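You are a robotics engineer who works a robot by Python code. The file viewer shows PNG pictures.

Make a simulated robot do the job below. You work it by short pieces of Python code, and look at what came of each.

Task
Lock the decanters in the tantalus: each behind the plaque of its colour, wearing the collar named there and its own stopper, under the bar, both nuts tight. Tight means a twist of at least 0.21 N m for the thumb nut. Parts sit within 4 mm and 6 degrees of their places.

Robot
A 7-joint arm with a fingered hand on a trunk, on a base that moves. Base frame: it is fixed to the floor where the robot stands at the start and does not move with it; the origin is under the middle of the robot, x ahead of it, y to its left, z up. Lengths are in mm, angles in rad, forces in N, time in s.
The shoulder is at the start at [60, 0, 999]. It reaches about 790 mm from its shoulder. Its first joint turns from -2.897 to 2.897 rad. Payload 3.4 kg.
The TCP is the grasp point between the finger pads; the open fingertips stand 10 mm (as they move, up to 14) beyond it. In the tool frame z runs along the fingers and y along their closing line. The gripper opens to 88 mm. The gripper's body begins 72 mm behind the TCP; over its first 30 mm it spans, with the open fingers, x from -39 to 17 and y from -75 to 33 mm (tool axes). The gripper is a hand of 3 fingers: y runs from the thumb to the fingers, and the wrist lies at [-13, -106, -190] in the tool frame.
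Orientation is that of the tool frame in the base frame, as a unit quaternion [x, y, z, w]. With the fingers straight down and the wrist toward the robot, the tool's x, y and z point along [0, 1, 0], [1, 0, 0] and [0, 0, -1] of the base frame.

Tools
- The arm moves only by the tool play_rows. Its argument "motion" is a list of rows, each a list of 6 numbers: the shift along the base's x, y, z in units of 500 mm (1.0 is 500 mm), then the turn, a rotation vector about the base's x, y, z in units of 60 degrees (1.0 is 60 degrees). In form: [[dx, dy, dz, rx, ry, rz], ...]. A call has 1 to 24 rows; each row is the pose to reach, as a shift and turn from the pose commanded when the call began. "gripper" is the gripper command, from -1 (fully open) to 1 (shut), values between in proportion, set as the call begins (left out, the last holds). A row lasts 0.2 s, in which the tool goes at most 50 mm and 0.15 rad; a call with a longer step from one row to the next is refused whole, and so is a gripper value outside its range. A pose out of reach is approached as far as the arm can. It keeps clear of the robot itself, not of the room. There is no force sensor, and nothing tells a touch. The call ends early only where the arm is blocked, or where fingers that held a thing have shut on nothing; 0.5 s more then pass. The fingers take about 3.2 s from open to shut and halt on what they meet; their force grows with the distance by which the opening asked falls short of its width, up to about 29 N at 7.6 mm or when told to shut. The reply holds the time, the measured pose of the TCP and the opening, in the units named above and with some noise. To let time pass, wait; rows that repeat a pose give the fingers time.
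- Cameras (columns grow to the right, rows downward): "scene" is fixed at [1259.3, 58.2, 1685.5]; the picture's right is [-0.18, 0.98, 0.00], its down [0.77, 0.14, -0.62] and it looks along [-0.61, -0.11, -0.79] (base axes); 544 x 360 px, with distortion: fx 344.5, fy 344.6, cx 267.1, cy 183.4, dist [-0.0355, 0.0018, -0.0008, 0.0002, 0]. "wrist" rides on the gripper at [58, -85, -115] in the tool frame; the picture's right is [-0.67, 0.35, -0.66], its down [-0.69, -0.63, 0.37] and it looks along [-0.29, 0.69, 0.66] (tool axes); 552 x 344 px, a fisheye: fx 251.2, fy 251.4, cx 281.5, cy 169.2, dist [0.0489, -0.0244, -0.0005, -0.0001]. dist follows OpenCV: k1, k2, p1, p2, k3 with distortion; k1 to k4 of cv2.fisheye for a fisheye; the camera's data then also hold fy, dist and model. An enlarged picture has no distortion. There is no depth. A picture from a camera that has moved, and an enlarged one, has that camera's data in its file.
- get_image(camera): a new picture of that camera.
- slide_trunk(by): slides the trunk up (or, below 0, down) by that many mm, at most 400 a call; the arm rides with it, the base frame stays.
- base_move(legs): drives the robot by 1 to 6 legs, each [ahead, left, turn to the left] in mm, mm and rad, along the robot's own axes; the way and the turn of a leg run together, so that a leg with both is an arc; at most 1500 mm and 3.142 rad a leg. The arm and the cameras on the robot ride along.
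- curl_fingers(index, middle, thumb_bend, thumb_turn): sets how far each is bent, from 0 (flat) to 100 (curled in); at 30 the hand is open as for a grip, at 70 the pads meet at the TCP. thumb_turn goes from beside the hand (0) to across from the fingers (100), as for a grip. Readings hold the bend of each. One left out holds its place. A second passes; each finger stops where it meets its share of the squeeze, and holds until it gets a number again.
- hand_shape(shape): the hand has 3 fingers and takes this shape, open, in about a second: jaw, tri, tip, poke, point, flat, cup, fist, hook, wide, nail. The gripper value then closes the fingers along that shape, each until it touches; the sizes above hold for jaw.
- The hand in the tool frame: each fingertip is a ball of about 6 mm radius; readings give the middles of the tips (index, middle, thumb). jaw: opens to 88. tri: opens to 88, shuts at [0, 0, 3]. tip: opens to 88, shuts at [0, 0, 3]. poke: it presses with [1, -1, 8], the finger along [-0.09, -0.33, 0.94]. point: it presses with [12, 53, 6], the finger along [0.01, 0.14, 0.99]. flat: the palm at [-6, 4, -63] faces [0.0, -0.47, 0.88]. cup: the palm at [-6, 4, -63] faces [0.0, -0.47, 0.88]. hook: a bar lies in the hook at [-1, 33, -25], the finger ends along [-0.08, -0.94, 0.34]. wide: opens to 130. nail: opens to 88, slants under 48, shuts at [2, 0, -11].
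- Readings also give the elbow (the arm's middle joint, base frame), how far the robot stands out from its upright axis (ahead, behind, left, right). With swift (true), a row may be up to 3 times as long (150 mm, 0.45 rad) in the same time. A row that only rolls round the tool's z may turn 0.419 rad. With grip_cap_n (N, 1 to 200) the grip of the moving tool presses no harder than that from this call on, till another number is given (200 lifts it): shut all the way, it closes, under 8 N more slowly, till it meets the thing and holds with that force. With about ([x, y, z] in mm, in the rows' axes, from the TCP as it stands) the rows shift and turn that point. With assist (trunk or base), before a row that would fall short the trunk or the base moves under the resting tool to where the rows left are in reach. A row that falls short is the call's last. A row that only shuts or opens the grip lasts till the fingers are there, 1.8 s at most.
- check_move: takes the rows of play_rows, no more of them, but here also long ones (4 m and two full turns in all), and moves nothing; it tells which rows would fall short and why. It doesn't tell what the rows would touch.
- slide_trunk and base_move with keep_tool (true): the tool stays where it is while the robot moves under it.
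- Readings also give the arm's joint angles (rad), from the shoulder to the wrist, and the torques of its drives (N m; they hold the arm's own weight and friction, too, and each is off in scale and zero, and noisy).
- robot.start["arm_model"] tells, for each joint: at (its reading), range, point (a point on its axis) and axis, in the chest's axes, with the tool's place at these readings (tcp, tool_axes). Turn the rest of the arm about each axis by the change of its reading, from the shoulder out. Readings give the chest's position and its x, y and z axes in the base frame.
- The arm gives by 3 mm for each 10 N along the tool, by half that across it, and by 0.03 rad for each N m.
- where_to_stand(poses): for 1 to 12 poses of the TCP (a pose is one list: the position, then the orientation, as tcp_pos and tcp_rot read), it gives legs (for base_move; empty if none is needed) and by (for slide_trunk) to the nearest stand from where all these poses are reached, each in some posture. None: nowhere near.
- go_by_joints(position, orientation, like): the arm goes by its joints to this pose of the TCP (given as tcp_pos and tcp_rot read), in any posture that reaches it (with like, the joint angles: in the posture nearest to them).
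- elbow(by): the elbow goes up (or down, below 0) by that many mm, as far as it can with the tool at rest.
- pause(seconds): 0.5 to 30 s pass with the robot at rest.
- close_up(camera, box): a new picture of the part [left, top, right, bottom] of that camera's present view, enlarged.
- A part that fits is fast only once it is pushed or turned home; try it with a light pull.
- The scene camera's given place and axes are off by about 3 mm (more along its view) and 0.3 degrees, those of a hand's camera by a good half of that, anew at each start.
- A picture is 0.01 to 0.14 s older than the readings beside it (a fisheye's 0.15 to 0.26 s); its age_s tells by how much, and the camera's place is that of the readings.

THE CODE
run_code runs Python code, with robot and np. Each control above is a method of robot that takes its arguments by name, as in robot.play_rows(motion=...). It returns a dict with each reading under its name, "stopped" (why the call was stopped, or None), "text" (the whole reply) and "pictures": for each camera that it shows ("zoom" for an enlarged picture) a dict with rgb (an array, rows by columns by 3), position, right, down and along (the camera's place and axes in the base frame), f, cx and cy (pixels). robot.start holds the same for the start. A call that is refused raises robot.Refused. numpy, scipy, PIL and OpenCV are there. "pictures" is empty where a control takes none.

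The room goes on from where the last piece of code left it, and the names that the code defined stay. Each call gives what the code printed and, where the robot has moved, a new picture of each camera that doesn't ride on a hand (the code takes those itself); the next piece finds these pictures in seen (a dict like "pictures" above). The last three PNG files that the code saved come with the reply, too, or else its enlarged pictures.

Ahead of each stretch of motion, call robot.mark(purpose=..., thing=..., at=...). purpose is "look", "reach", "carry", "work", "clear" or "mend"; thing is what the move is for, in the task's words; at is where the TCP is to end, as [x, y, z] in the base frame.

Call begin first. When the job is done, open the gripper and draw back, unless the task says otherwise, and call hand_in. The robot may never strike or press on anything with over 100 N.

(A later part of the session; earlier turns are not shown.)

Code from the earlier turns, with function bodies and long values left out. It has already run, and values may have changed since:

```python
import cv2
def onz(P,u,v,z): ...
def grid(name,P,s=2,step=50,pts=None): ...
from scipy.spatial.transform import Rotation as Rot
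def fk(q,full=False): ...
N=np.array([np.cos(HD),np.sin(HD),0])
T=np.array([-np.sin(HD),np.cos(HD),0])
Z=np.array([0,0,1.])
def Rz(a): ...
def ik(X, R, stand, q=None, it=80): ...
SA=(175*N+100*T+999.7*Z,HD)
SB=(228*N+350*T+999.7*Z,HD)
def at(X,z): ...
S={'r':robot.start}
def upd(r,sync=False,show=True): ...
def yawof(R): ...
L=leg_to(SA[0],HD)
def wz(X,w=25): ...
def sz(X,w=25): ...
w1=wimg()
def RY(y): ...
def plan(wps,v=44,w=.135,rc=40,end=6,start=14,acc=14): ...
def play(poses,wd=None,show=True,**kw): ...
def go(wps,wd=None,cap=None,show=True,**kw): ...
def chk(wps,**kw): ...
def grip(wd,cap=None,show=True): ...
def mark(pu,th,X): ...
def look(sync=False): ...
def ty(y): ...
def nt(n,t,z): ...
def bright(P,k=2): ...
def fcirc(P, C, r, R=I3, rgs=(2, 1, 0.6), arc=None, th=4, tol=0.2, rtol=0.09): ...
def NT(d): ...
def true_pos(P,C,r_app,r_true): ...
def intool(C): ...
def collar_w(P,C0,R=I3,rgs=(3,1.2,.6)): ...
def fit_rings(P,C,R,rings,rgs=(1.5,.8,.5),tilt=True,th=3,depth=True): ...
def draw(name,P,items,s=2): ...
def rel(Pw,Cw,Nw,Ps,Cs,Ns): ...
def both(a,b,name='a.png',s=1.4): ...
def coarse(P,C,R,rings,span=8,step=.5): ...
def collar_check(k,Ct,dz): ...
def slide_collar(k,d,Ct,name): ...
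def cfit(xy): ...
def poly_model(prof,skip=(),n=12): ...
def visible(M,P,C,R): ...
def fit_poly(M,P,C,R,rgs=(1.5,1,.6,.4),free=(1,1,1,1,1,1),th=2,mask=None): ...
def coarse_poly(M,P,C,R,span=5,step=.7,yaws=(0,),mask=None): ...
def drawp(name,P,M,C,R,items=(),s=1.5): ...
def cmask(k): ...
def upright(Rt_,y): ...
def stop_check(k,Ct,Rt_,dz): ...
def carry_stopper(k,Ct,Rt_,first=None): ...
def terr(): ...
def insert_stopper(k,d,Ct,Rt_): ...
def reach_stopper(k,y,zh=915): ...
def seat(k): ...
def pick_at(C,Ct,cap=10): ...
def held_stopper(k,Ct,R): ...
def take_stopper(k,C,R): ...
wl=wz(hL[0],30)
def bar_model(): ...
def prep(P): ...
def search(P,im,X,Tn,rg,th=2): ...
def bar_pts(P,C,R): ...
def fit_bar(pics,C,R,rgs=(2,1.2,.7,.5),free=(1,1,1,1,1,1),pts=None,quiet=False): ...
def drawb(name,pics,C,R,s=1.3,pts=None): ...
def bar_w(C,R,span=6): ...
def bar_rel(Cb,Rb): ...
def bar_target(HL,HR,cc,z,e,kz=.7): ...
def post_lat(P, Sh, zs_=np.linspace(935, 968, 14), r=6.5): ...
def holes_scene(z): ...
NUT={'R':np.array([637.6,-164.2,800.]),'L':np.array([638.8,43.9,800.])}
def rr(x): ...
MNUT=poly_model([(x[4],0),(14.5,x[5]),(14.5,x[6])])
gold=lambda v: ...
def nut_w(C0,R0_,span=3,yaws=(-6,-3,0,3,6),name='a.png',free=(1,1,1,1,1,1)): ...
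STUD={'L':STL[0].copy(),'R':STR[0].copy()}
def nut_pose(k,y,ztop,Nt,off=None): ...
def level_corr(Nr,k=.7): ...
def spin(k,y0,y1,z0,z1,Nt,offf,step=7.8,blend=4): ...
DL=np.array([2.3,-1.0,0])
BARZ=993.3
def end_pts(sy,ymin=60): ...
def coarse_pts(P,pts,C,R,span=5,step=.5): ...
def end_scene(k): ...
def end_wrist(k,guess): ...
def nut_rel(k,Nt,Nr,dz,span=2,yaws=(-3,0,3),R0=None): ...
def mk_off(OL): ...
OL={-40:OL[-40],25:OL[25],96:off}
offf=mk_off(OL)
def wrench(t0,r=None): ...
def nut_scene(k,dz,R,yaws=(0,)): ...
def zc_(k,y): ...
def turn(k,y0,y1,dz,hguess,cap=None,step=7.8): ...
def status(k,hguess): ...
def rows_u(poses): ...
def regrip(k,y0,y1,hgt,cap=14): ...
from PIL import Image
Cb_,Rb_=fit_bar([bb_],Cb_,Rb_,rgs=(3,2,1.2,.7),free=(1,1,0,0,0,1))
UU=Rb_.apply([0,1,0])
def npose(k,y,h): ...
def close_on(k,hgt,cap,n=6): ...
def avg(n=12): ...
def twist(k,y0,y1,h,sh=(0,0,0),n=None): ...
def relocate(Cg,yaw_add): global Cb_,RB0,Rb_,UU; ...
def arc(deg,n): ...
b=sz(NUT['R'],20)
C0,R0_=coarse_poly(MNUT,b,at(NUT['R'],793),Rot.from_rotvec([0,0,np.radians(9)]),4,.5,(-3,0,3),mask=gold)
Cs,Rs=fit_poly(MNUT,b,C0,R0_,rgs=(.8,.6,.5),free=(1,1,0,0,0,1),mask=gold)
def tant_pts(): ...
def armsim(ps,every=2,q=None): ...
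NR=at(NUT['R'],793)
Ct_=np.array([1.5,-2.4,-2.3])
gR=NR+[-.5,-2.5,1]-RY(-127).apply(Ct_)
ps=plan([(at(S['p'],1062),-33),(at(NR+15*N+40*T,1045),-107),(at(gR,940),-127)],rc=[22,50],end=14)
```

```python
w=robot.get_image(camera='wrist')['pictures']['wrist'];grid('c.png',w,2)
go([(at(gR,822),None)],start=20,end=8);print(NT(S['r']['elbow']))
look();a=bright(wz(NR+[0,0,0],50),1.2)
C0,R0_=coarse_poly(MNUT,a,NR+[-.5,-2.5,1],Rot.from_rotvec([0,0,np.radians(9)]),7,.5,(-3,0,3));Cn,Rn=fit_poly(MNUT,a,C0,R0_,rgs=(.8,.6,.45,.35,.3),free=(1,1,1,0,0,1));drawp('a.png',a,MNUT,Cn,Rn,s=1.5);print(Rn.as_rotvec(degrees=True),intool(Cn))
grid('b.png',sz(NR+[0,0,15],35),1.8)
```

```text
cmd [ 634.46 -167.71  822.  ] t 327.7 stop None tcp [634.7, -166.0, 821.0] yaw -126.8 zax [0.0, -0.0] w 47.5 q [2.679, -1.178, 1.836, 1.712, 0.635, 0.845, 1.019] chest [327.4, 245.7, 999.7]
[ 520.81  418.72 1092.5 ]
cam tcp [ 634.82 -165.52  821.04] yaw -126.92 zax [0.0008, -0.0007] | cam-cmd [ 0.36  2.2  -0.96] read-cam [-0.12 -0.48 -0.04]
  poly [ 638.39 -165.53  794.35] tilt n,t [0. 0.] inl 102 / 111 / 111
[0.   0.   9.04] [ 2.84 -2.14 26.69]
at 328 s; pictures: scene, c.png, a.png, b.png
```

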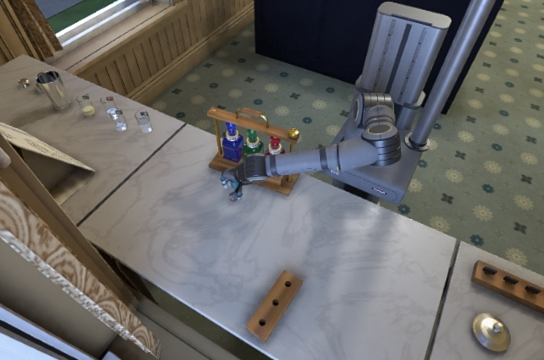

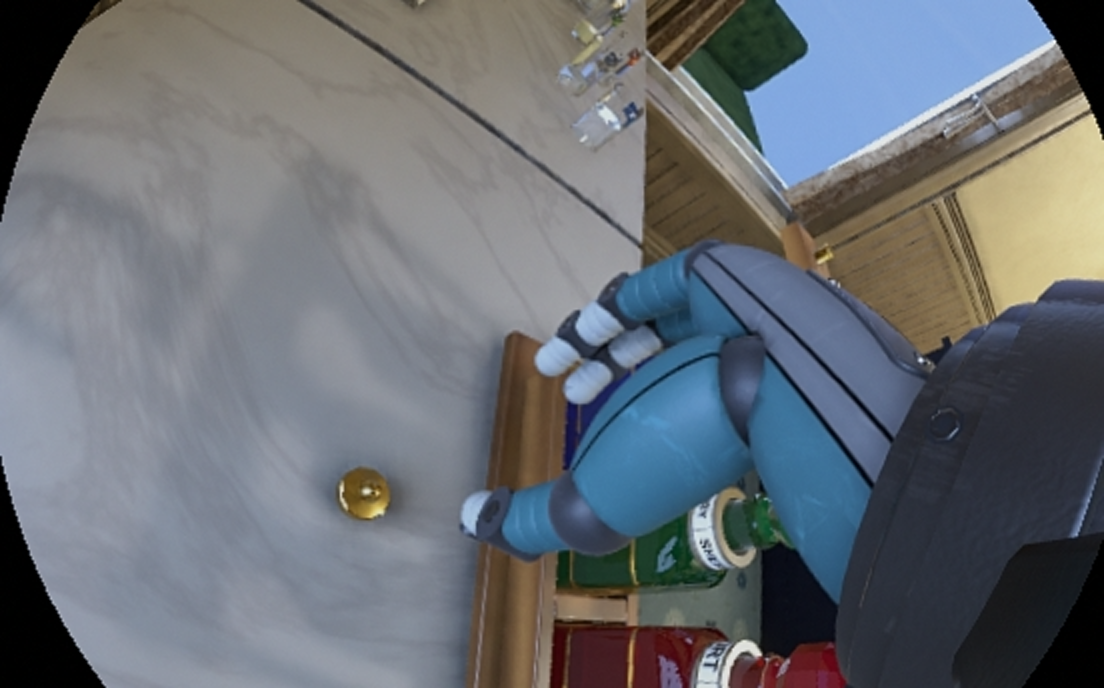

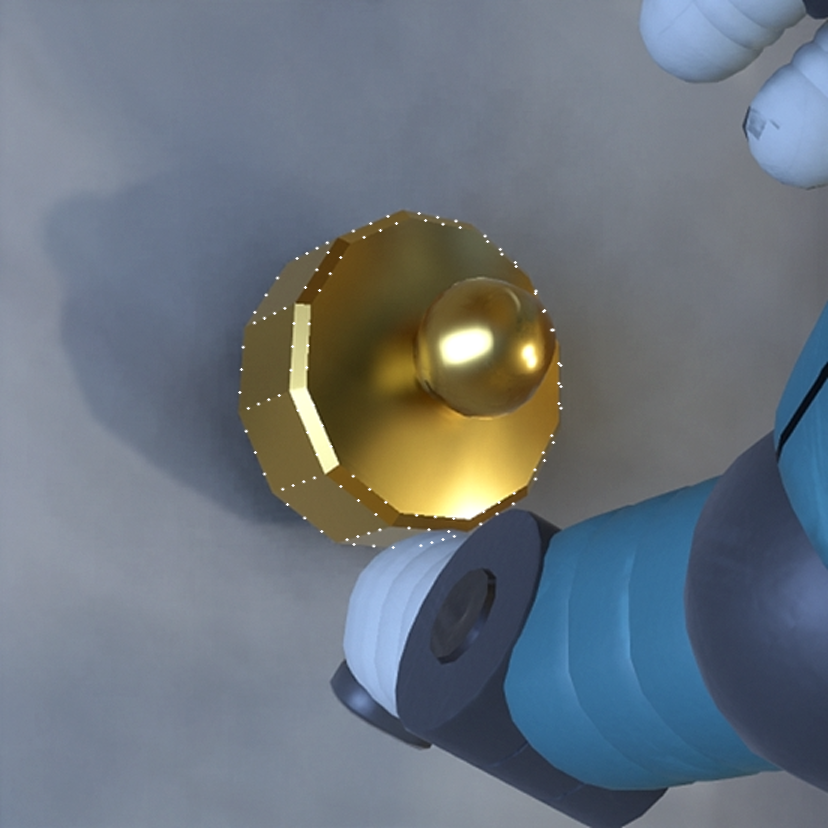

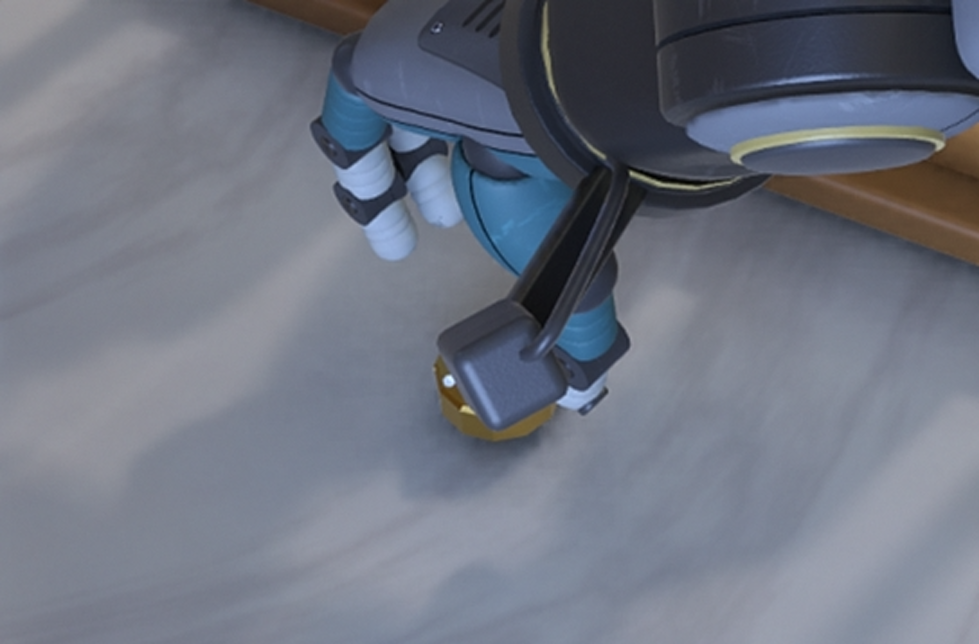

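```python
r=pick_at(Cn,[1.3,-2.5,-2.2],cap=12)
look();Cw,Rw=nut_w(S['X']+S['XR'].apply([1.3,-2.5,-2.2]),Rn,3);print(r['joint torques'])
```

```text
track err [-0.4   1.99 -1.48]
d [  1.26   0.37 -30.08]
cmd [ 635.72 -167.34  791.92] t 330.6 stop None tcp [637.1, -166.2, 792.7] yaw -126.8 zax [0.0, -0.0] w 21.2 q [2.697, -1.227, 1.888, 1.707, 0.668, 0.801, 1.042] chest [327.5, 245.8, 999.7]
[[4.3, 16.2, 3.9], [-8.7, 15.4, 3.3], [0.3, -19.2, 2.1]] [60.0, 62.0, 59.0, 100.0]
cam tcp [ 636.71 -165.13  791.76] yaw -126.90 zax [0.0006, -0.0006] | cam-cmd [ 0.99  2.21 -0.16] read-cam [ 0.39 -1.07  0.94]
  poly [ 640.07 -164.26  795.6 ] tilt n,t [-0.83 -0.35] inl 85 / 100 / 115
nut in tool [ 2.17 -2.71 -3.84] ang 11.7 rel hand 18.6
[-0.46, 6.99, -6.52, -1.05, -0.2, -0.09, 0.03]
at 331 s; pictures: scene, a.png
```

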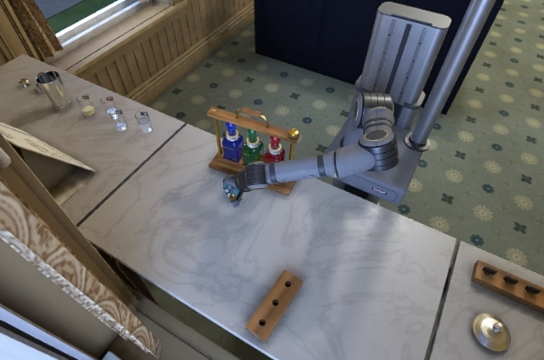

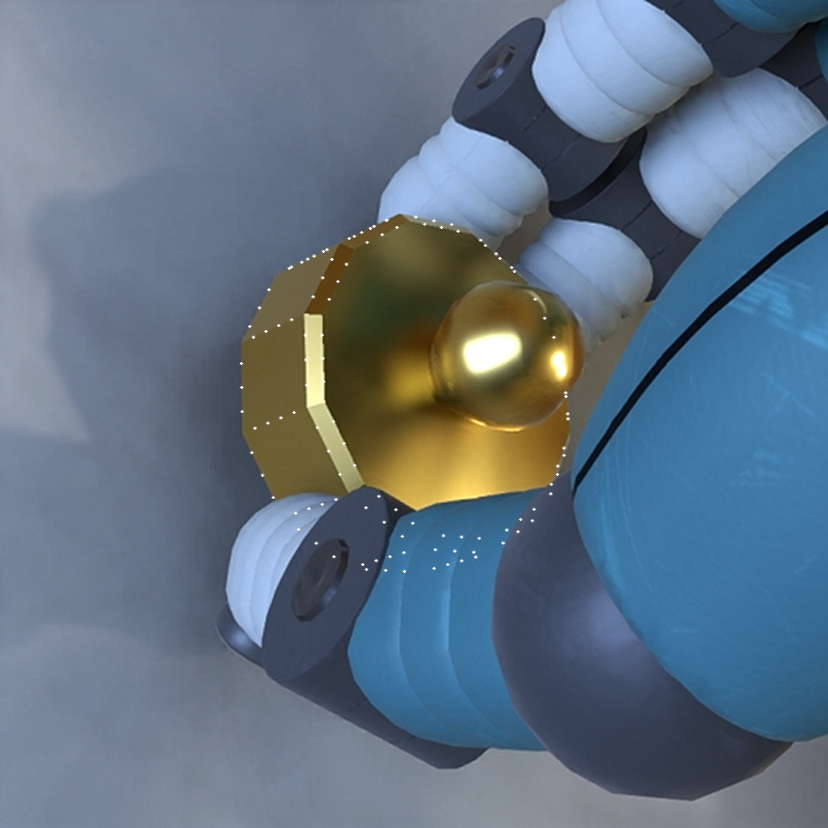

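```python
Nt=intool(Cw);Nr=S['XR'].inv()*Rw
for y in(10,20,30,45):
    X,R=npose('R',y,38)
    w_=[(at(S['p'],1010),-122),(at(X+25*N+20*T,1062),y-35),(X,y)]
    print(y);chk(w_)
X,R=npose('R',10,38);w_=[(at(S['p'],1010),-122),(at(X+25*N+20*T,1062),-25),(X,10)]
q=armsim(plan(w_),3)
q=armsim([npose('R',y,9) for y in range(10,-220,-10)],2,q)
```

```text
10
25 rows: would fall short: row 15, 16, 17, 18, 19, 20, 21, 22, 23, 24 (row 15: joint 1 at its end (1 is at the shoulder); short by 12.0 mm and 0.122 rad; another posture of the arm reaches the last pose; with assist the robot looks for a place from which the rows are in reach)
fingertips at the last pose, as now bent (base frame): [[490.0, -243.0, 1036.0], [492.0, -257.0, 1037.0], [456.0, -254.0, 1038.0]]
20
26 rows: would fall short: row 14, 15, 16, 17, 18, 19, 20, 21, 22, 23, 24 (row 14: joint 1 at its end (1 is at the shoulder); short by 9.0 mm and 0.105 rad; another posture of the arm reaches the last pose; with assist the robot looks for a place from which the rows are in reach)
fingertips at the last pose, as now bent (base frame): [[488.0, -241.0, 1036.0], [492.0, -254.0, 1037.0], [457.0, -257.0, 1038.0]]
30
27 rows: would fall short: row 14, 15, 16, 17, 18, 19, 20, 21, 22, 23, 24 (row 14: joint 1 at its end (1 is at the shoulder); short by 7.0 mm and 0.087 rad; the last pose is in reach with the trunk moved by 50.0 mm; with assist the robot looks for a place from which the rows are in reach)
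fingertips at the last pose, as now bent (base frame): [[486.0, -238.0, 1036.0], [492.0, -251.0, 1037.0], [459.0, -260.0, 1038.0]]
45
29 rows: would fall short: row 14, 15, 16, 17, 18, 19, 20, 21, 22, 23, 24 (row 14: joint 1 at its end (1 is at the shoulder); short by 13.0 mm and 0.175 rad; no clear posture reaches the last pose from here; it does with the base 0.0 mm ahead and -100.0 to the left; it does with the tool turned by [-0.524, 0.0, 0.0] rad about the base axes; with assist the robot looks for a place from which the rows are in reach)
fingertips at the last pose, as now bent (base frame): [[482.0, -235.0, 1036.0], [492.0, -246.0, 1037.0], [461.0, -263.0, 1038.0]]
0 [655.  55. 806.] yaw -127 q [ 2.69 -1.2   1.87  1.71  0.66  0.82  1.03] elbow [ 523.  419. 1084.] upper 208 fore 126 wrist 140 hand 141 cam 141 0.0
3 [655.  55. 916.] yaw -124 q [ 2.62 -1.03  1.67  1.67  0.53  0.99  0.92] elbow [ 500.  422. 1131.] upper 221 fore 163 wrist 140 hand 124 cam 140 0.0
6 [ 646.   44. 1015.] yaw -113 q [ 2.59 -0.81  1.54  1.59  0.43  1.04  0.67] elbow [ 466.  410. 1180.] upper 231 fore 205 wrist 163 hand 110 cam 163 0.0
9 [ 623.   18. 1027.] yaw -90 q [ 2.57 -0.52  1.57  1.72  0.4   0.81  0.21] elbow [ 415.  381. 1226.] upper 240 fore 187 wrist 140 hand 90 cam 140 0.0
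12 [ 600.   -9. 1039.] yaw -68 q [ 2.82 -0.23  1.8   1.7   0.42  0.76 -0.31] elbow [ 361.  330. 1252.] upper 244 fore 189 wrist 135 hand 70 cam 132 0.0
15 [ 577.  -35. 1051.] yaw -45 q [ 2.86 -0.26  1.65  1.62  0.86  0.95 -1.1 ] elbow [ 363.  327. 1251.] upper 243 fore 228 wrist 174 hand 61 cam 126 43.3
18 [ 556.  -60. 1060.] yaw -23 q [ 2.86 -0.12  1.63  1.51  0.86  1.09 -1.54] elbow [ 328.  317. 1258.] upper 247 fore 282 wrist 228 hand 46 cam 144 97.2
21 [ 539.  -73. 1046.] yaw -0 q [ 2.86 -0.03  1.65  1.43  0.79  1.22 -1.9 ] elbow [ 306.  311. 1260.] upper 249 fore 315 wrist 261 hand 24 cam 155 145.9
24 [ 532.  -79. 1039.] yaw 10 q [ 2.86 -0.03  1.6   1.46  0.79  1.27 -2.05] elbow [ 306.  311. 1260.] upper 249 fore 311 wrist 251 hand 16 cam 164 134.8
0 [ 532.  -79. 1010.] yaw 10 q [ 2.86 -0.03  1.64  1.46  0.79  1.23 -2.13] elbow [ 307.  311. 1260.] upper 249 fore 307 wrist 248 hand 3 cam 143 168.3
2 [ 532.  -79. 1010.] yaw -10 q [ 2.86 -0.52  1.37  1.6   1.35  1.45 -2.09] elbow [ 415.  342. 1230.] upper 233 fore 244 wrist 196 hand 4 cam 127 155.7
4 [ 532.  -80. 1011.] yaw -30 q [ 2.86 -0.28  1.44  1.68  1.17  1.04 -1.71] elbow [ 361.  327. 1252.] upper 243 fore 251 wrist 195 hand 4 cam 108 107.3
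6 [ 532.  -81. 1011.] yaw -50 q [ 2.86 -0.36  1.46  1.75  1.17  0.9  -1.38] elbow [ 381.  332. 1245.] upper 240 fore 219 wrist 163 hand 4 cam 93 73.5
8 [ 532.  -81. 1011.] yaw -70 q [ 2.86 -0.46  1.48  1.79  1.07  0.79 -0.95] elbow [ 405.  339. 1235.] upper 235 fore 191 wrist 136 hand 3 cam 86 43.7
10 [ 531.  -81. 1011.] yaw -90 q [ 2.86 -0.61  1.48  1.78  0.9   0.76 -0.43] elbow [ 437.  348. 1216.] upper 226 fore 171 wrist 118 hand 2 cam 92 23.8
12 [ 531.  -81. 1011.] yaw -110 q [ 2.86 -0.75  1.46  1.73  0.72  0.82  0.08] elbow [ 465.  356. 1193.] upper 217 fore 163 wrist 110 hand 2 cam 102 19.0
14 [ 530.  -81. 1011.] yaw -130 q [ 2.86 -0.86  1.45  1.66  0.58  0.93  0.53] elbow [ 484.  362. 1172.] upper 209 fore 166 wrist 115 hand 2 cam 112 27.5
16 [ 529.  -81. 1011.] yaw -150 q [ 2.86 -0.91  1.45  1.53  0.46  1.06  0.91] elbow [ 492.  364. 1162.] upper 206 fore 183 wrist 138 hand 3 cam 131 54.9
18 [ 529.  -81. 1011.] yaw -170 q [ 2.86 -0.98  1.41  1.45  0.46  1.24  1.21] elbow [ 502.  367. 1149.] upper 201 fore 192 wrist 157 hand 2 cam 144 78.9
20 [ 529.  -80. 1011.] yaw 170 q [ 2.86 -0.99  1.38  1.34  0.46  1.4   1.5 ] elbow [ 502.  367. 1148.] upper 201 fore 206 wrist 184 hand 3 cam 145 112.4
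22 [ 529.  -80. 1011.] yaw 150 q [ 2.86 -0.94  1.39  1.2   0.46  1.57  1.79] elbow [ 496.  365. 1158.] upper 204 fore 219 wrist 219 hand 5 cam 144 154.3
at 331 s; pictures: scene
```

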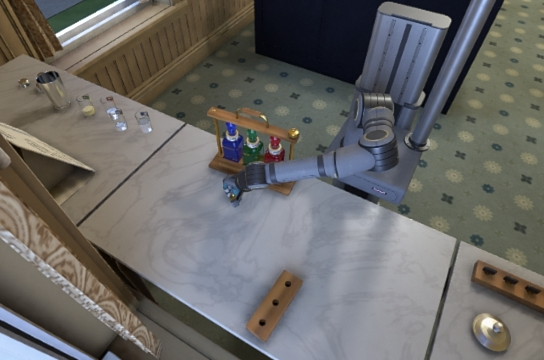

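```python
def armsim2(ps,s,q=None,every=3,dz=0,show=True):
    r=S['r'];q=np.array(r['joint angles']) if q is None else q;hd=-0.3436;TP=tant_pts();Rh=Rz(hd);ss=np.broadcast_to(s,len(ps))
    for i,(X,R) in enumerate(ps):
        C=np.array(r['chest position'])-ss[i]*T+[0,0,dz]
        q,e1,e2=ik(X,R.as_matrix(),(C,hd),q);x,r_,pj,ax=fk(q,True);pj=pj@Rh.T+C
        seg=lambda a,b:np.min(np.linalg.norm(TP[:,None]-np.linspace(a,b,25)[None],axis=2))
        if show and(i%every==0 or i==len(ps)-1): print('yaw %4.0f'%yawof(R),q.round(2),'elb',NT(pj[3]).round(),'up %.0f fore %.0f'%(seg(pj[1],pj[3]),min(seg(pj[3],pj[4]),seg(pj[4],pj[5]))),'%.1f'%e1)
    return q
H=nt(625,20,1055)
for s in(170,215,260):
    print('shift',s)
    q=armsim2(plan([(at(S['p'],1010),-120),(H,-105)]),0,show=False)
    q=armsim2([(H,RY(-105))]*12,np.linspace(0,s,12),q,20)
    X,_=npose('R',80,38)
    q=armsim2([(H+(X-H)*min(1,f*2),RY(-105+185*f)) for f in np.linspace(0,1,26)],s,q,25)
    q=armsim2([npose('R',y,9) for y in range(90,-220,-10)],s,q,3)
grid('a.png',robot.close_up(camera='scene',box=[150,0,480,218])['pictures']['zoom'],2)
Image.fromarray(robot.start['pictures']['scene']['rgb']).resize((1088,720)).save('b.png')
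```

```text
shift 170
yaw -105 [ 2.63 -0.67  1.52  1.56  0.39  1.02  0.47] elb [ 443.  390. 1205.] up 234 fore 221 0.0
yaw -105 [ 1.94 -0.88  1.14  1.84  0.39  1.19  0.69] elb [ 385.  338. 1178.] up 186 fore 206 0.0
yaw -105 [ 1.94 -0.88  1.14  1.84  0.39  1.19  0.69] elb [ 385.  338. 1178.] up 186 fore 206 0.0
yaw   80 [ 1.19  0.42  0.4   1.28  0.22  2.01 -2.48] elb [ 349.   51. 1225.] up 202 fore 220 0.0
yaw   90 [ 1.17  0.45  0.42  1.33  0.12  1.97 -2.63] elb [ 355.   46. 1221.] up 201 fore 196 0.0
yaw   60 [ 1.25  0.34  0.34  1.47  0.37  1.79 -2.29] elb [ 335.   63. 1234.] up 204 fore 204 0.0
yaw   30 [ 1.31  0.17  0.27  1.68  0.56  1.54 -1.99] elb [ 316.   99. 1251.] up 205 fore 207 0.0
yaw    0 [ 1.34 -0.03  0.23  1.91  0.69  1.26 -1.67] elb [ 301.  148. 1261.] up 206 fore 206 0.0
yaw  -30 [ 1.36 -0.24  0.27  2.11  0.7   0.95 -1.23] elb [ 290.  202. 1261.] up 206 fore 202 0.0
yaw  -60 [ 1.48 -0.42  0.47  2.22  0.54  0.72 -0.58] elb [ 296.  249. 1250.] up 206 fore 182 0.0
yaw  -90 [ 1.78 -0.6   0.83  2.21  0.36  0.74  0.14] elb [ 340.  290. 1228.] up 201 fore 165 0.0
yaw -120 [ 2.1  -0.81  1.11  2.07  0.32  0.98  0.68] elb [ 404.  308. 1191.] up 180 fore 161 0.0
yaw -150 [ 2.38 -0.96  1.26  1.87  0.34  1.32  1.09] elb [ 461.  290. 1157.] up 147 fore 156 0.0
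yaw -180 [ 2.65 -1.06  1.35  1.63  0.39  1.69  1.46] elb [ 501.  246. 1134.] up 106 fore 125 0.0
yaw  150 [ 2.86 -1.09  1.4   1.46  0.47  2.01  1.85] elb [ 516.  201. 1125.] up 85 fore 103 6.4
shift 215
yaw -105 [ 2.63 -0.67  1.52  1.56  0.39  1.02  0.47] elb [ 443.  390. 1205.] up 234 fore 221 0.0
yaw -105 [ 1.83 -0.95  1.11  1.85  0.4   1.27  0.76] elb [ 369.  314. 1165.] up 186 fore 198 0.0
yaw -105 [ 1.83 -0.95  1.11  1.85  0.4   1.27  0.76] elb [ 369.  314. 1165.] up 186 fore 198 0.0
yaw   80 [ 0.86  0.25  0.03  1.48  0.35  1.96 -2.53] elb [ 351.   52. 1244.] up 206 fore 224 0.0
yaw   90 [ 0.85  0.29  0.06  1.52  0.26  1.92 -2.69] elb [ 359.   48. 1240.] up 204 fore 199 0.0
yaw   60 [ 0.89  0.18 -0.02  1.65  0.47  1.75 -2.33] elb [ 337.   62. 1250.] up 208 fore 205 0.0
yaw   30 [ 0.92  0.02 -0.08  1.85  0.62  1.51 -1.99] elb [ 309.   93. 1260.] up 210 fore 207 0.0
yaw    0 [ 0.95 -0.18 -0.08  2.06  0.67  1.2  -1.6 ] elb [ 277.  135. 1262.] up 210 fore 206 0.0
yaw  -30 [ 1.01 -0.38  0.04  2.24  0.6   0.89 -1.08] elb [ 254.  182. 1254.] up 210 fore 202 0.0
yaw  -60 [ 1.22 -0.54  0.34  2.32  0.42  0.72 -0.39] elb [ 262.  230. 1240.] up 210 fore 182 0.0
yaw  -90 [ 1.56 -0.69  0.74  2.29  0.27  0.79  0.29] elb [ 309.  273. 1217.] up 208 fore 165 0.0
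yaw -120 [ 1.88 -0.84  1.03  2.15  0.24  1.04  0.81] elb [ 371.  290. 1188.] up 189 fore 161 0.0
yaw -150 [ 2.18 -0.95  1.21  1.94  0.27  1.37  1.2 ] elb [ 431.  275. 1162.] up 156 fore 155 0.0
yaw -180 [ 2.46 -1.02  1.32  1.73  0.34  1.71  1.54] elb [ 478.  237. 1142.] up 116 fore 131 0.0
yaw  150 [ 2.7  -1.04  1.4   1.57  0.43  2.01  1.92] elb [ 502.  189. 1137.] up 99 fore 113 0.0
shift 260
yaw -105 [ 2.63 -0.67  1.52  1.56  0.39  1.02  0.47] elb [ 443.  390. 1205.] up 234 fore 221 0.0
yaw -105 [ 1.73 -1.01  1.1   1.84  0.41  1.36  0.83] elb [ 352.  285. 1152.] up 191 fore 189 0.0
yaw -105 [ 1.73 -1.01  1.1   1.84  0.41  1.36  0.83] elb [ 352.  285. 1152.] up 191 fore 189 0.0
yaw   80 [ 0.62  0.12 -0.16  1.64  0.4   1.91 -2.49] elb [ 338.   39. 1254.] up 212 fore 227 0.0
yaw   90 [ 0.6   0.17 -0.13  1.68  0.33  1.87 -2.64] elb [ 348.   34. 1251.] up 210 fore 202 0.0
yaw   60 [ 0.64  0.05 -0.2   1.81  0.51  1.7  -2.28] elb [ 321.   47. 1258.] up 213 fore 207 0.0
yaw   30 [ 0.68 -0.12 -0.23  2.    0.61  1.44 -1.91] elb [ 283.   74. 1262.] up 214 fore 207 0.0
yaw    0 [ 0.73 -0.34 -0.18  2.19  0.62  1.13 -1.48] elb [ 243.  113. 1257.] up 214 fore 206 0.0
yaw  -30 [ 0.87 -0.53  0.02  2.35  0.53  0.86 -0.92] elb [ 222.  160. 1242.] up 214 fore 202 0.0
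yaw  -60 [ 1.13 -0.69  0.37  2.4   0.39  0.77 -0.25] elb [ 239.  214. 1221.] up 214 fore 182 0.0
yaw  -90 [ 1.46 -0.84  0.73  2.34  0.31  0.88  0.35] elb [ 290.  259. 1193.] up 213 fore 165 0.0
yaw -120 [ 1.76 -0.97  0.99  2.19  0.3   1.14  0.83] elb [ 354.  276. 1163.] up 193 fore 159 0.0
yaw -150 [ 2.05 -1.05  1.14  2.    0.32  1.46  1.21] elb [ 415.  261. 1142.] up 152 fore 145 0.0
yaw -180 [ 2.32 -1.11  1.23  1.81  0.37  1.78  1.55] elb [ 466.  226. 1127.] up 110 fore 116 0.0
yaw  150 [ 2.5  -0.96  1.39  1.67  0.38  2.01  2.05] elb [ 476.  179. 1154.] up 124 fore 132 0.0
at 331 s; pictures: a.png, b.png
```

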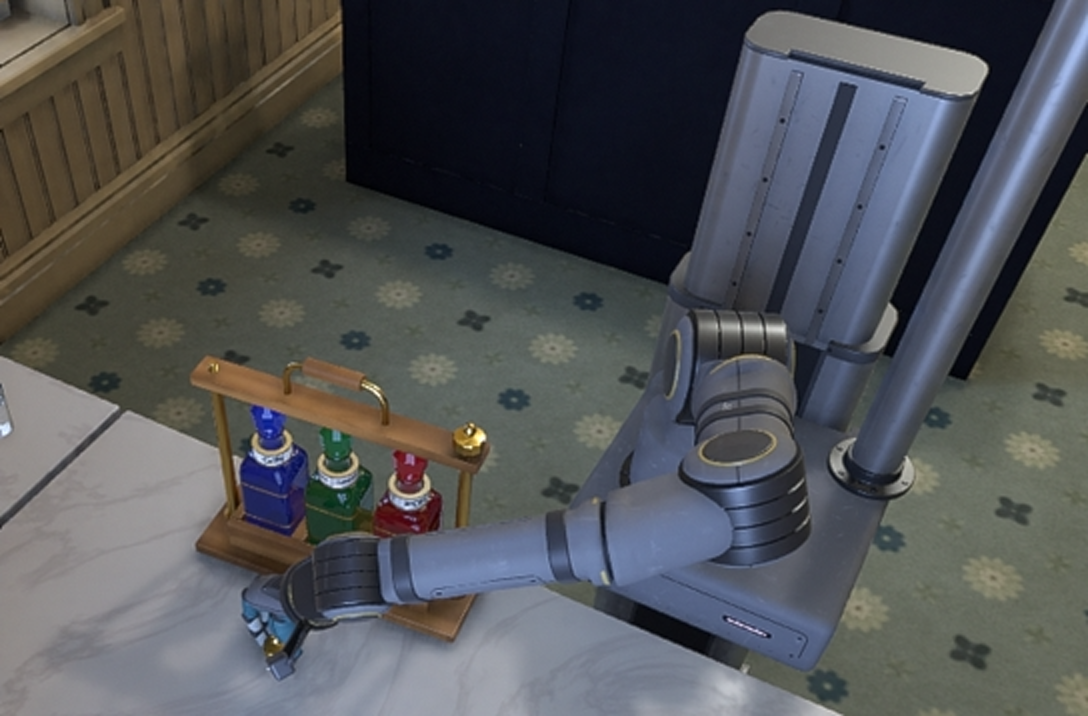

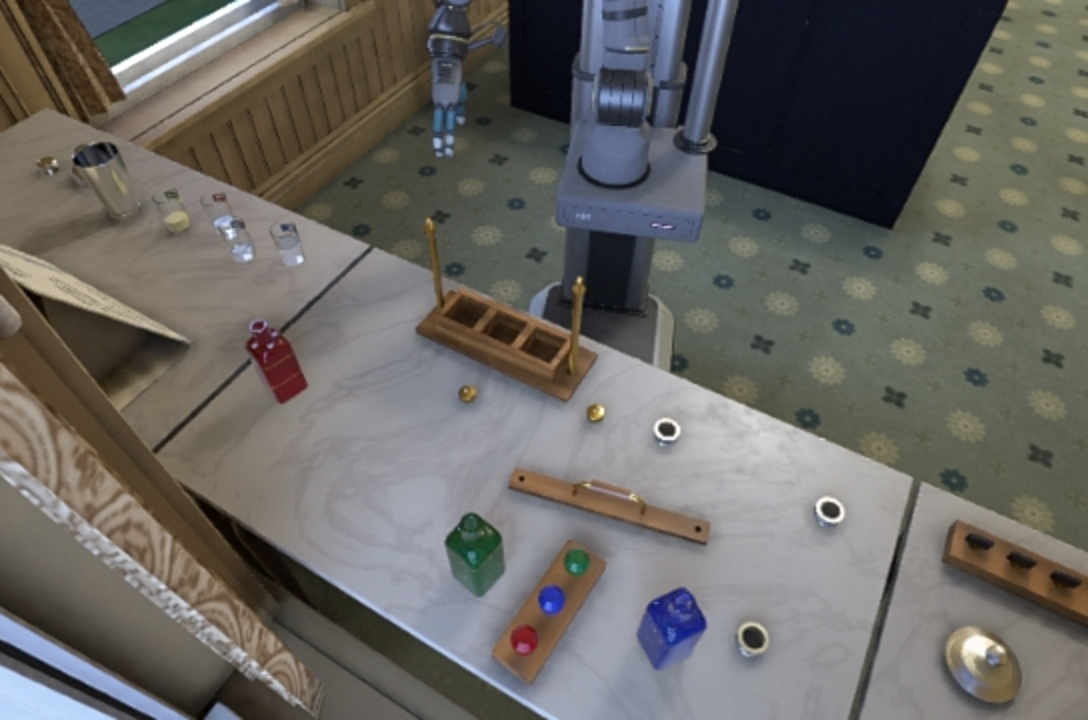

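```python
print(SA,SB,L,robot.start['stands out'],NT(np.r_[S['r']['robot x, y, heading'][:2],0]))
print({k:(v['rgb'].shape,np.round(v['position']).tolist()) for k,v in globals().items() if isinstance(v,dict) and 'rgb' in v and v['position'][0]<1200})
P0=robot.start['pictures']['scene']
print('seam',NT(onz(P0,372/2,245/2,778)),NT(onz(P0,912/2,478/2,778)))
grid('a.png',robot.start['pictures']['wrist'],2);grid('b.png',bright(wl,1.3),1.6);grid('c.png',w1,2)
```

```text
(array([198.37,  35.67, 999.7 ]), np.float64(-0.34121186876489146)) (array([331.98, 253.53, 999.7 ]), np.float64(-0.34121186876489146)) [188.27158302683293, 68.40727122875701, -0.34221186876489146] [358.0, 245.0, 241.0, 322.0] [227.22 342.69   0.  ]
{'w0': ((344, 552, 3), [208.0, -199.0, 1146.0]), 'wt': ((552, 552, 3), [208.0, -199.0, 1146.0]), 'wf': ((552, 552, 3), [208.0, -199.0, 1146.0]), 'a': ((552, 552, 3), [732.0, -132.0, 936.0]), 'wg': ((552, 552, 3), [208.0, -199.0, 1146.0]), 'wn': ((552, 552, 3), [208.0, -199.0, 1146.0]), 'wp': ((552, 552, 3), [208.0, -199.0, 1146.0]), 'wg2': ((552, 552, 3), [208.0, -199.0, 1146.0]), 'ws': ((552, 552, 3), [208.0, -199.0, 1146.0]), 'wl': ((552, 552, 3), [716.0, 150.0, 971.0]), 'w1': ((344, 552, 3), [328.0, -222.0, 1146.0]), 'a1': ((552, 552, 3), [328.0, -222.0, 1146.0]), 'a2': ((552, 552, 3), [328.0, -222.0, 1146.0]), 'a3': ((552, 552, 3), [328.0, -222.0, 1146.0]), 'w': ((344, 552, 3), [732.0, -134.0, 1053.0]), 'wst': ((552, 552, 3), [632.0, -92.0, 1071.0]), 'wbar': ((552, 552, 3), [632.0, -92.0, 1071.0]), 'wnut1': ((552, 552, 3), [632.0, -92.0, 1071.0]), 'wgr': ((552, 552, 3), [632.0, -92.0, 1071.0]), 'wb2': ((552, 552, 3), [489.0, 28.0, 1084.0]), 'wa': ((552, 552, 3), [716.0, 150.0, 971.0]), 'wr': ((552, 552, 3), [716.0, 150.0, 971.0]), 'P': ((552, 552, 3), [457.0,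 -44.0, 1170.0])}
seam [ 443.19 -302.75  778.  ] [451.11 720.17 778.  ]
at 331 s; pictures: a.png, b.png, c.png
```

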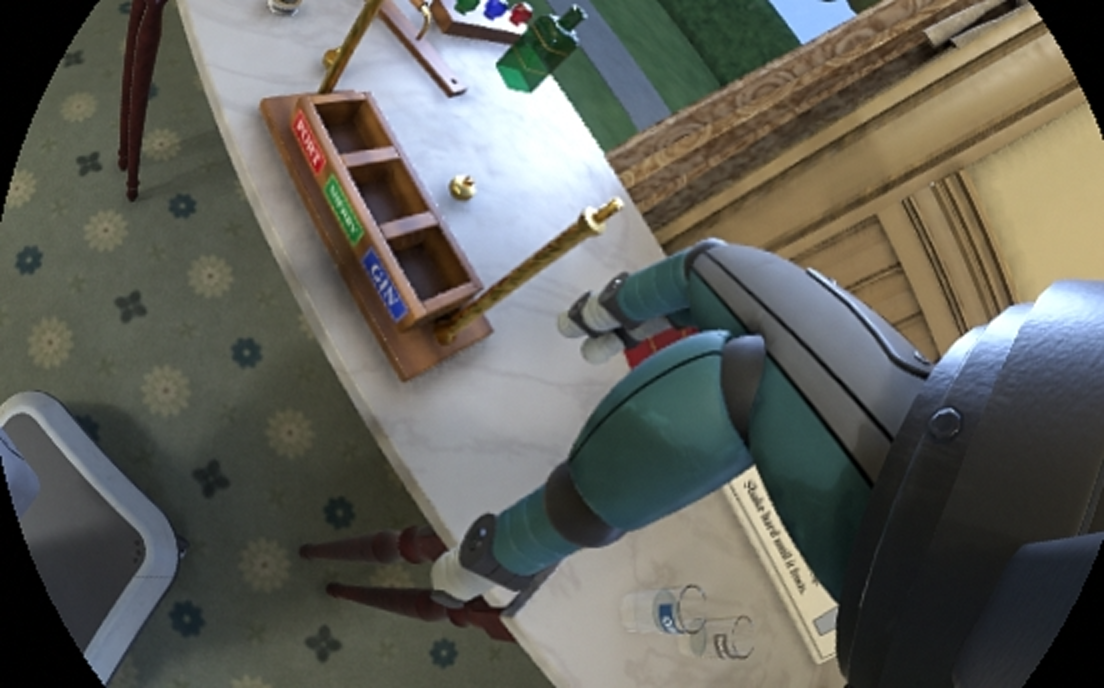

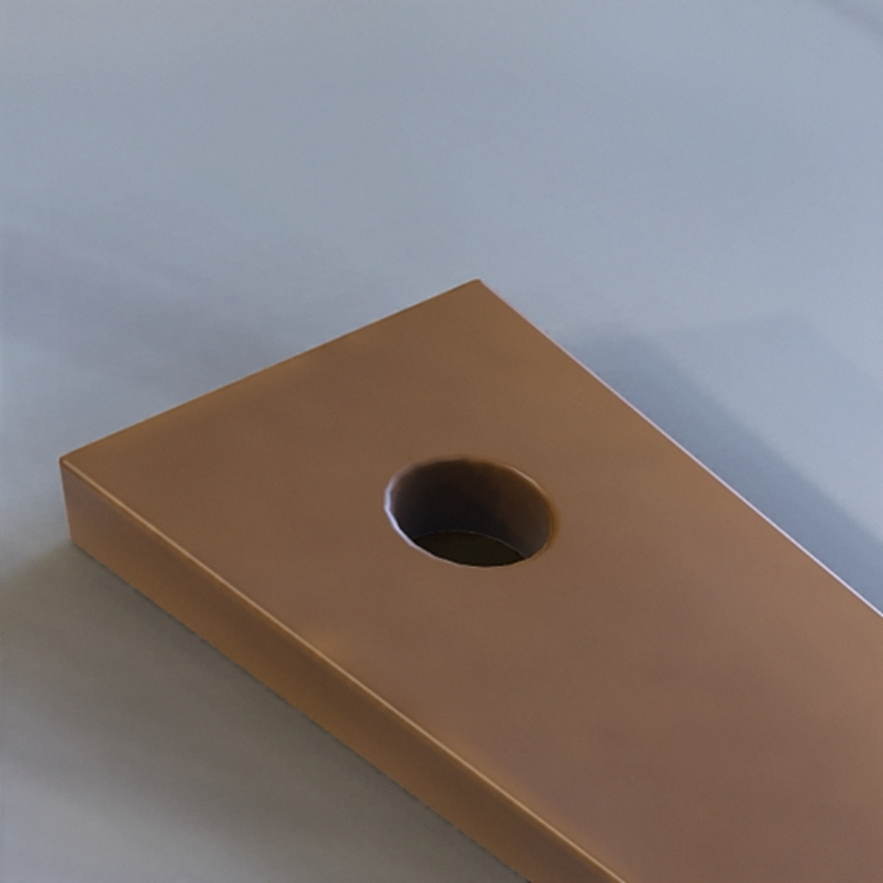

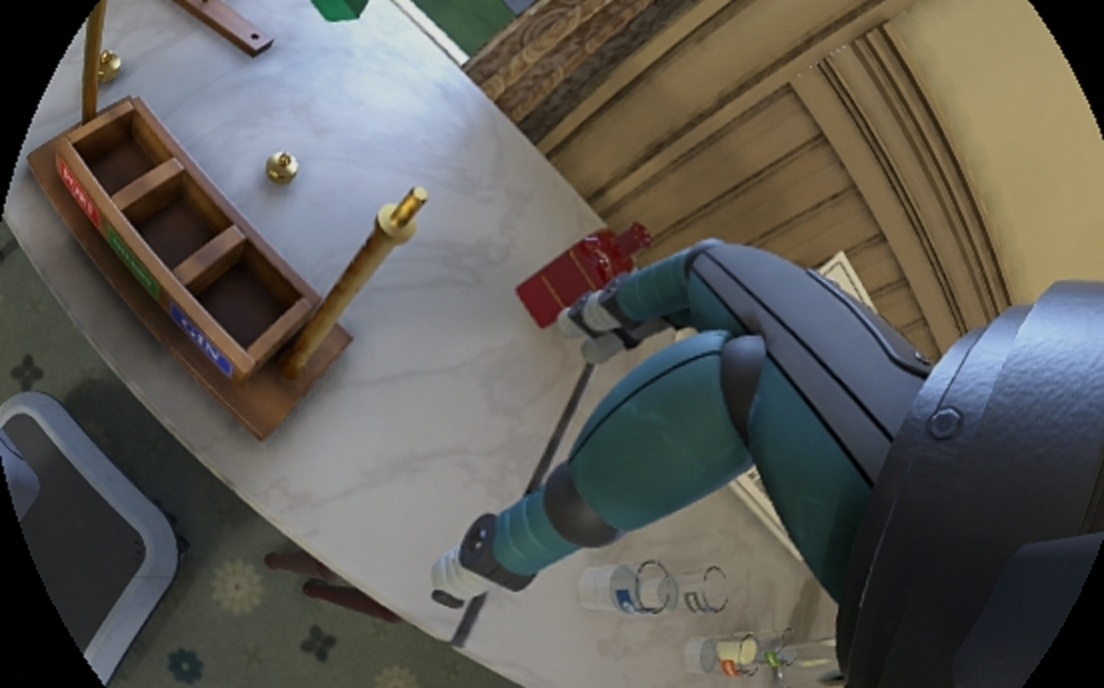

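```python
X,_=npose('R',80,38);mark('carry','right thumb nut',npose('R',80,10.8)[0])
H=nt(630,20,1055)
w_=[(at(S['p'],1005),-120),(H,-105)];chk(w_)
go(w_,start=8,acc=12,end=10)
r=robot.base_move(legs=[[0,-200,0]],keep_tool=True);upd(r);print(r['robot x, y, heading'],r['stopped'],S['p']);print(r['text'][-300:])
look();e=terr();Cw,Rw=nut_w(S['X']+S['XR'].apply(Nt),S['XR']*Nr,3)
```

```text
10 rows: every row is in reach
fingertips at the last pose, as now bent (base frame): [[601.0, -208.0, 1052.0], [588.0, -203.0, 1053.0], [606.0, -172.0, 1054.0]]
cmd [ 600.37 -191.97 1055.  ] t 333.0 stop None tcp [602.0, -190.3, 1055.9] yaw -104.9 zax [0.004, 0.001] w 20.1 q [2.644, -0.677, 1.532, 1.534, 0.401, 1.037, 0.478] chest [327.1, 245.6, 999.7]
t 337.5 stop None tcp [605.1, -185.7, 1054.8] yaw -104.8 zax [0.002, -0.0] w 20.9 q [1.883, -0.913, 1.141, 1.815, 0.394, 1.255, 0.749] chest [262.2, 62.2, 998.8]
[263.8, 63.2, -0.341] None [ 600.37 -191.97 1055.  ]
0.21, -0.21, 0.04]
elbow: [463.0, 181.4, 1168.5]
trunk travel left (down, up): [-472.0, 118.0]
robot x, y, heading: [263.8, 63.2, -0.341]
stands out: [473.0, 265.0, 278.0, 275.0]
chest position: [262.2, 62.2, 998.8]
chest axes: [[0.942, -0.3356, 0.0003], [0.3356, 0.942, -0.0009], [0.0, 0.0009, 1.0]]
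cam tcp [ 604.76 -185.81 1056.12] yaw -104.87 zax [0.0036, 0.0016] | cam-cmd [4.38 6.16 1.12] read-cam [ 0.34  0.11 -1.32]
track err [ 2.21  7.5  -0.17]
  poly [ 607.74 -184.32 1060.23] tilt n,t [ 1.48 -0.86] inl 78 / 91 / 108
nut in tool [ 2.51 -2.21 -4.1 ] ang 32.2 rel hand 17.0
at 338 s; pictures: scene, a.png
```

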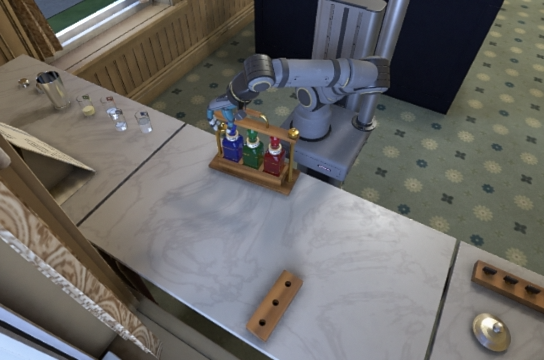

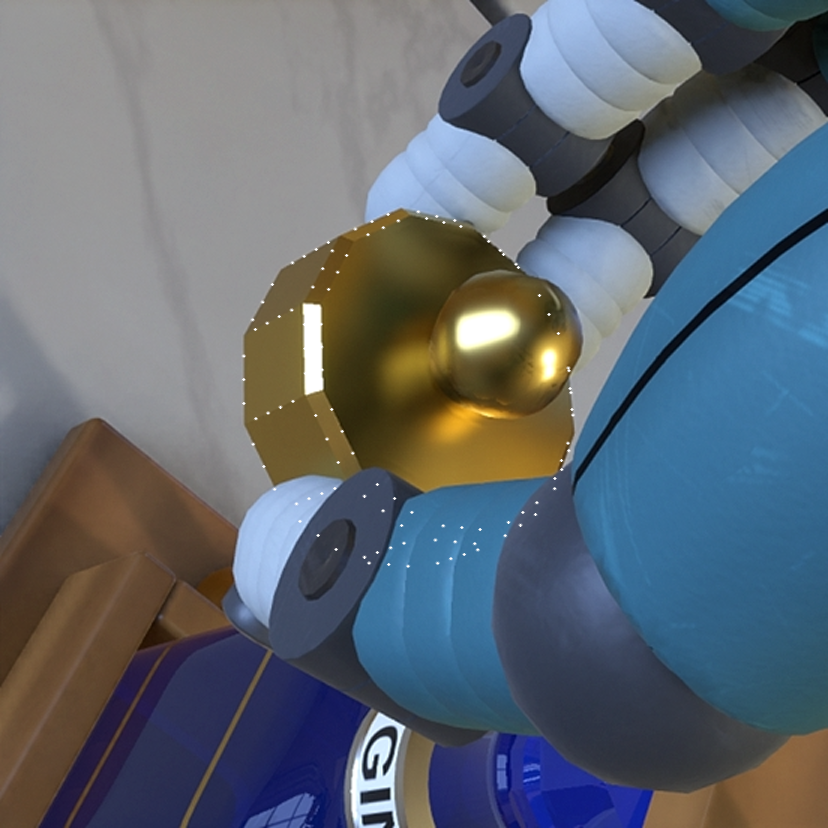

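```python
print(OL,DL)
S['p']=S['p']+[2.8,6,0];Nt=intool(Cw);Nr=S['XR'].inv()*Rw
OL_L=dict(OL);offL=offf
X,_=npose('R',-55,40);w_=[(at(X+12*N+12*T,1052),-62),(X,-55)];chk(w_)
go(w_,end=8)
d,e,Nt,Nr,off=nut_rel('R',Nt,Nr,40);print(d,offL(-55));OL={-55:off}
```

```text
{-40: array([-1.14, -2.52,  2.55]), 25: array([-3.68, -3.19,  2.03]), 96: array([-4.11, -5.31,  3.05])} [ 2.3 -1.   0. ]
10 rows: every row is in reach
fingertips at the last pose, as now bent (base frame): [[489.0, -263.0, 1039.0], [476.0, -271.0, 1039.0], [464.0, -238.0, 1040.0]]
cmd [ 473.69 -253.79 1041.46] t 340.2 stop None tcp [474.7, -254.0, 1043.7] yaw -54.8 zax [0.004, -0.001] w 20.9 q [1.323, -0.475, 0.346, 2.169, 0.494, 0.852, -0.567] chest [261.7, 62.0, 998.5]
cam tcp [ 474.72 -253.48 1043.33] yaw -54.84 zax [0.0029, 0.0008] | cam-cmd [1.03 0.31 1.87] read-cam [-0.02 -0.52  0.37]
  poly [ 475.48 -250.24 1047.43] tilt n,t [1.51 0.64] inl 73 / 86 / 108
nut in tool [ 2.5  -2.2  -4.09] ang 82.4 rel hand 17.3
bar end moved [-0.15 -0.03  0.  ]
  bar [ 475.93 -248.07  997.5 ] yaw -13.45 left end up 0.00 far side up -0.00 inl 96 / 103
wrist only [ 0.77 -3.74 40.23]
  poly [ 473.61 -248.26 1043.23] tilt n,t [1.51 0.64] inl 68 / 84 / 112
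offset n,t,z: wrist [ 0.26 -2.45 42.42] scene [-0.22 -0.25 41.01] l,m -2.2 0.8
track err [0.93 0.43 1.59]
OFF here [ 1.06 -1.45  2.43]
[-0.43 -1.28 41.71] [-0.54 -2.79  2.55]
at 340 s; pictures: scene, c.png, a.png, b.png
```

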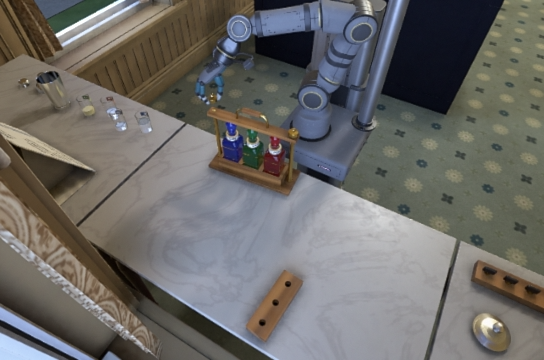

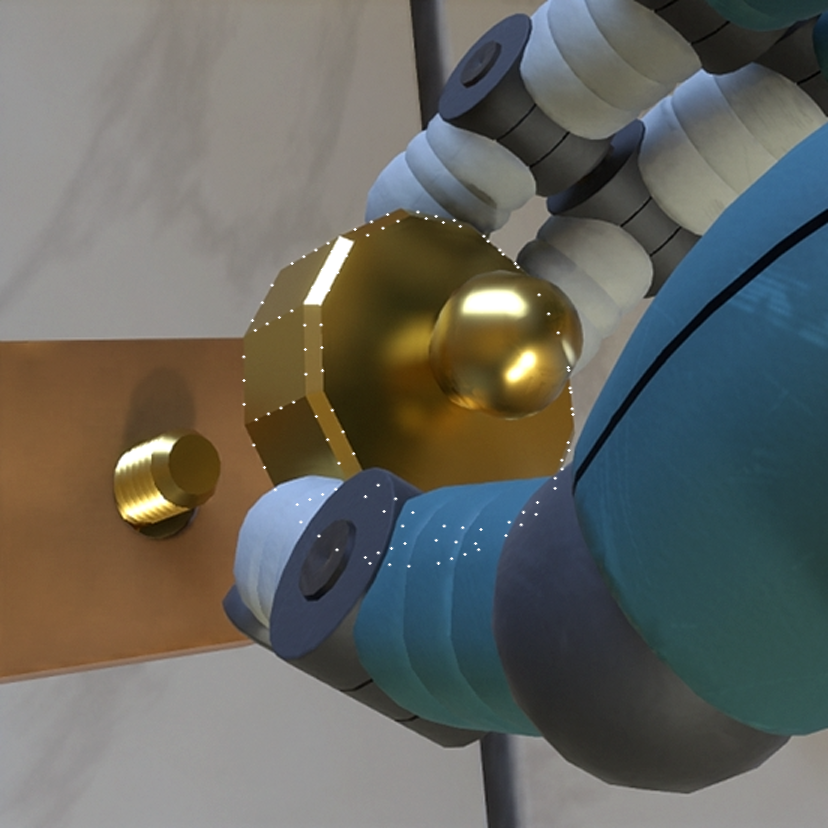

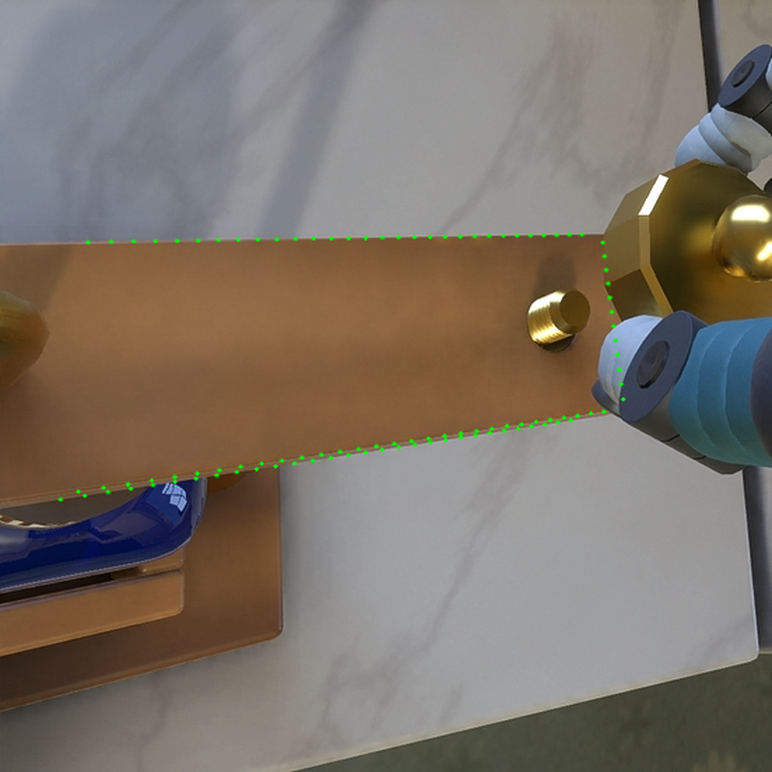

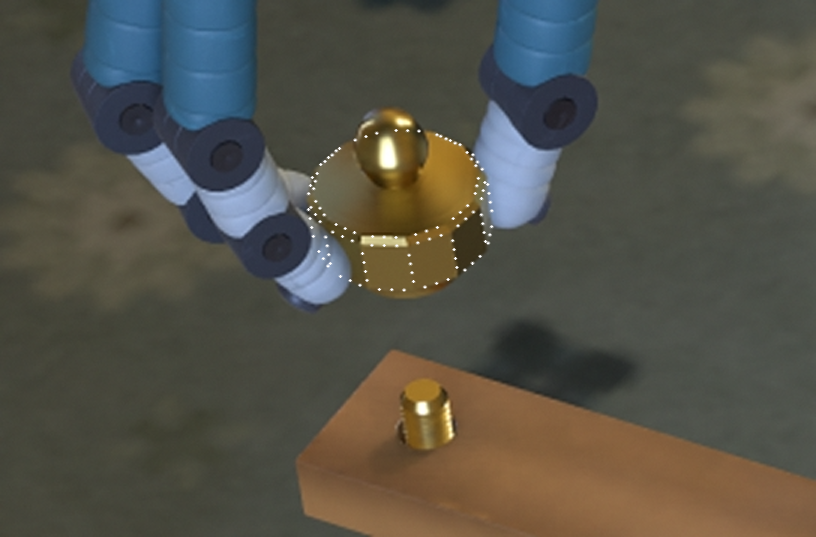

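```python
aw=S['a'];nu=S['nut']
b=sz(STUD['R'],9)
def disk(P,seed,thr=14):
    im=cv2.GaussianBlur(np.asarray(P['rgb']).astype(np.float32),(0,0),1.2);u,v=map(int,np.round(seed));c=im[v-2:v+3,u-2:u+3].mean((0,1))
    m=(np.linalg.norm(im-c,axis=2)<thr).astype(np.uint8);m=cv2.morphologyEx(m,cv2.MORPH_OPEN,np.ones((5,5)));n,l=cv2.connectedComponents(m);return l==l[v,u]
ring=lambda C,r:[C+r*np.array([np.cos(t),np.sin(t),0]) for t in np.linspace(0,6.28,36)]
b0=sz(STUD['R']+[0,0,24],22);Ss=onz(b0,425/1.5-.17,390/1.5-.17,1003);print(NT(Ss-STUD['R']))
grid('b.png',b,2,pts=ring(Ss,2.8)+ring(Ss-[0,0,1.6],4)+ring(at(Ss,BARZ),4))
Sw=onz(aw,194/1.5-.17,461/1.5-.17,nu['Cw'][2]-41.3)
grid('a.png',aw,2,pts=ring(Sw,2.8)+ring(Sw-[0,0,1.6],4)+ring(Sw-[0,0,9.7],4))
d=rel(aw,nu['Cw'],Sw,b0,nu['Cs'],Ss);print(d)
```

```text
[0.97 0.34 0.  ]
offset n,t,z: wrist [-1.06  0.24 41.04] scene [-0.95 -0.3  41.4 ] l,m 0.3 1.2
[-0.96  0.31 41.22]
at 340 s; pictures: b.png, a.png
```

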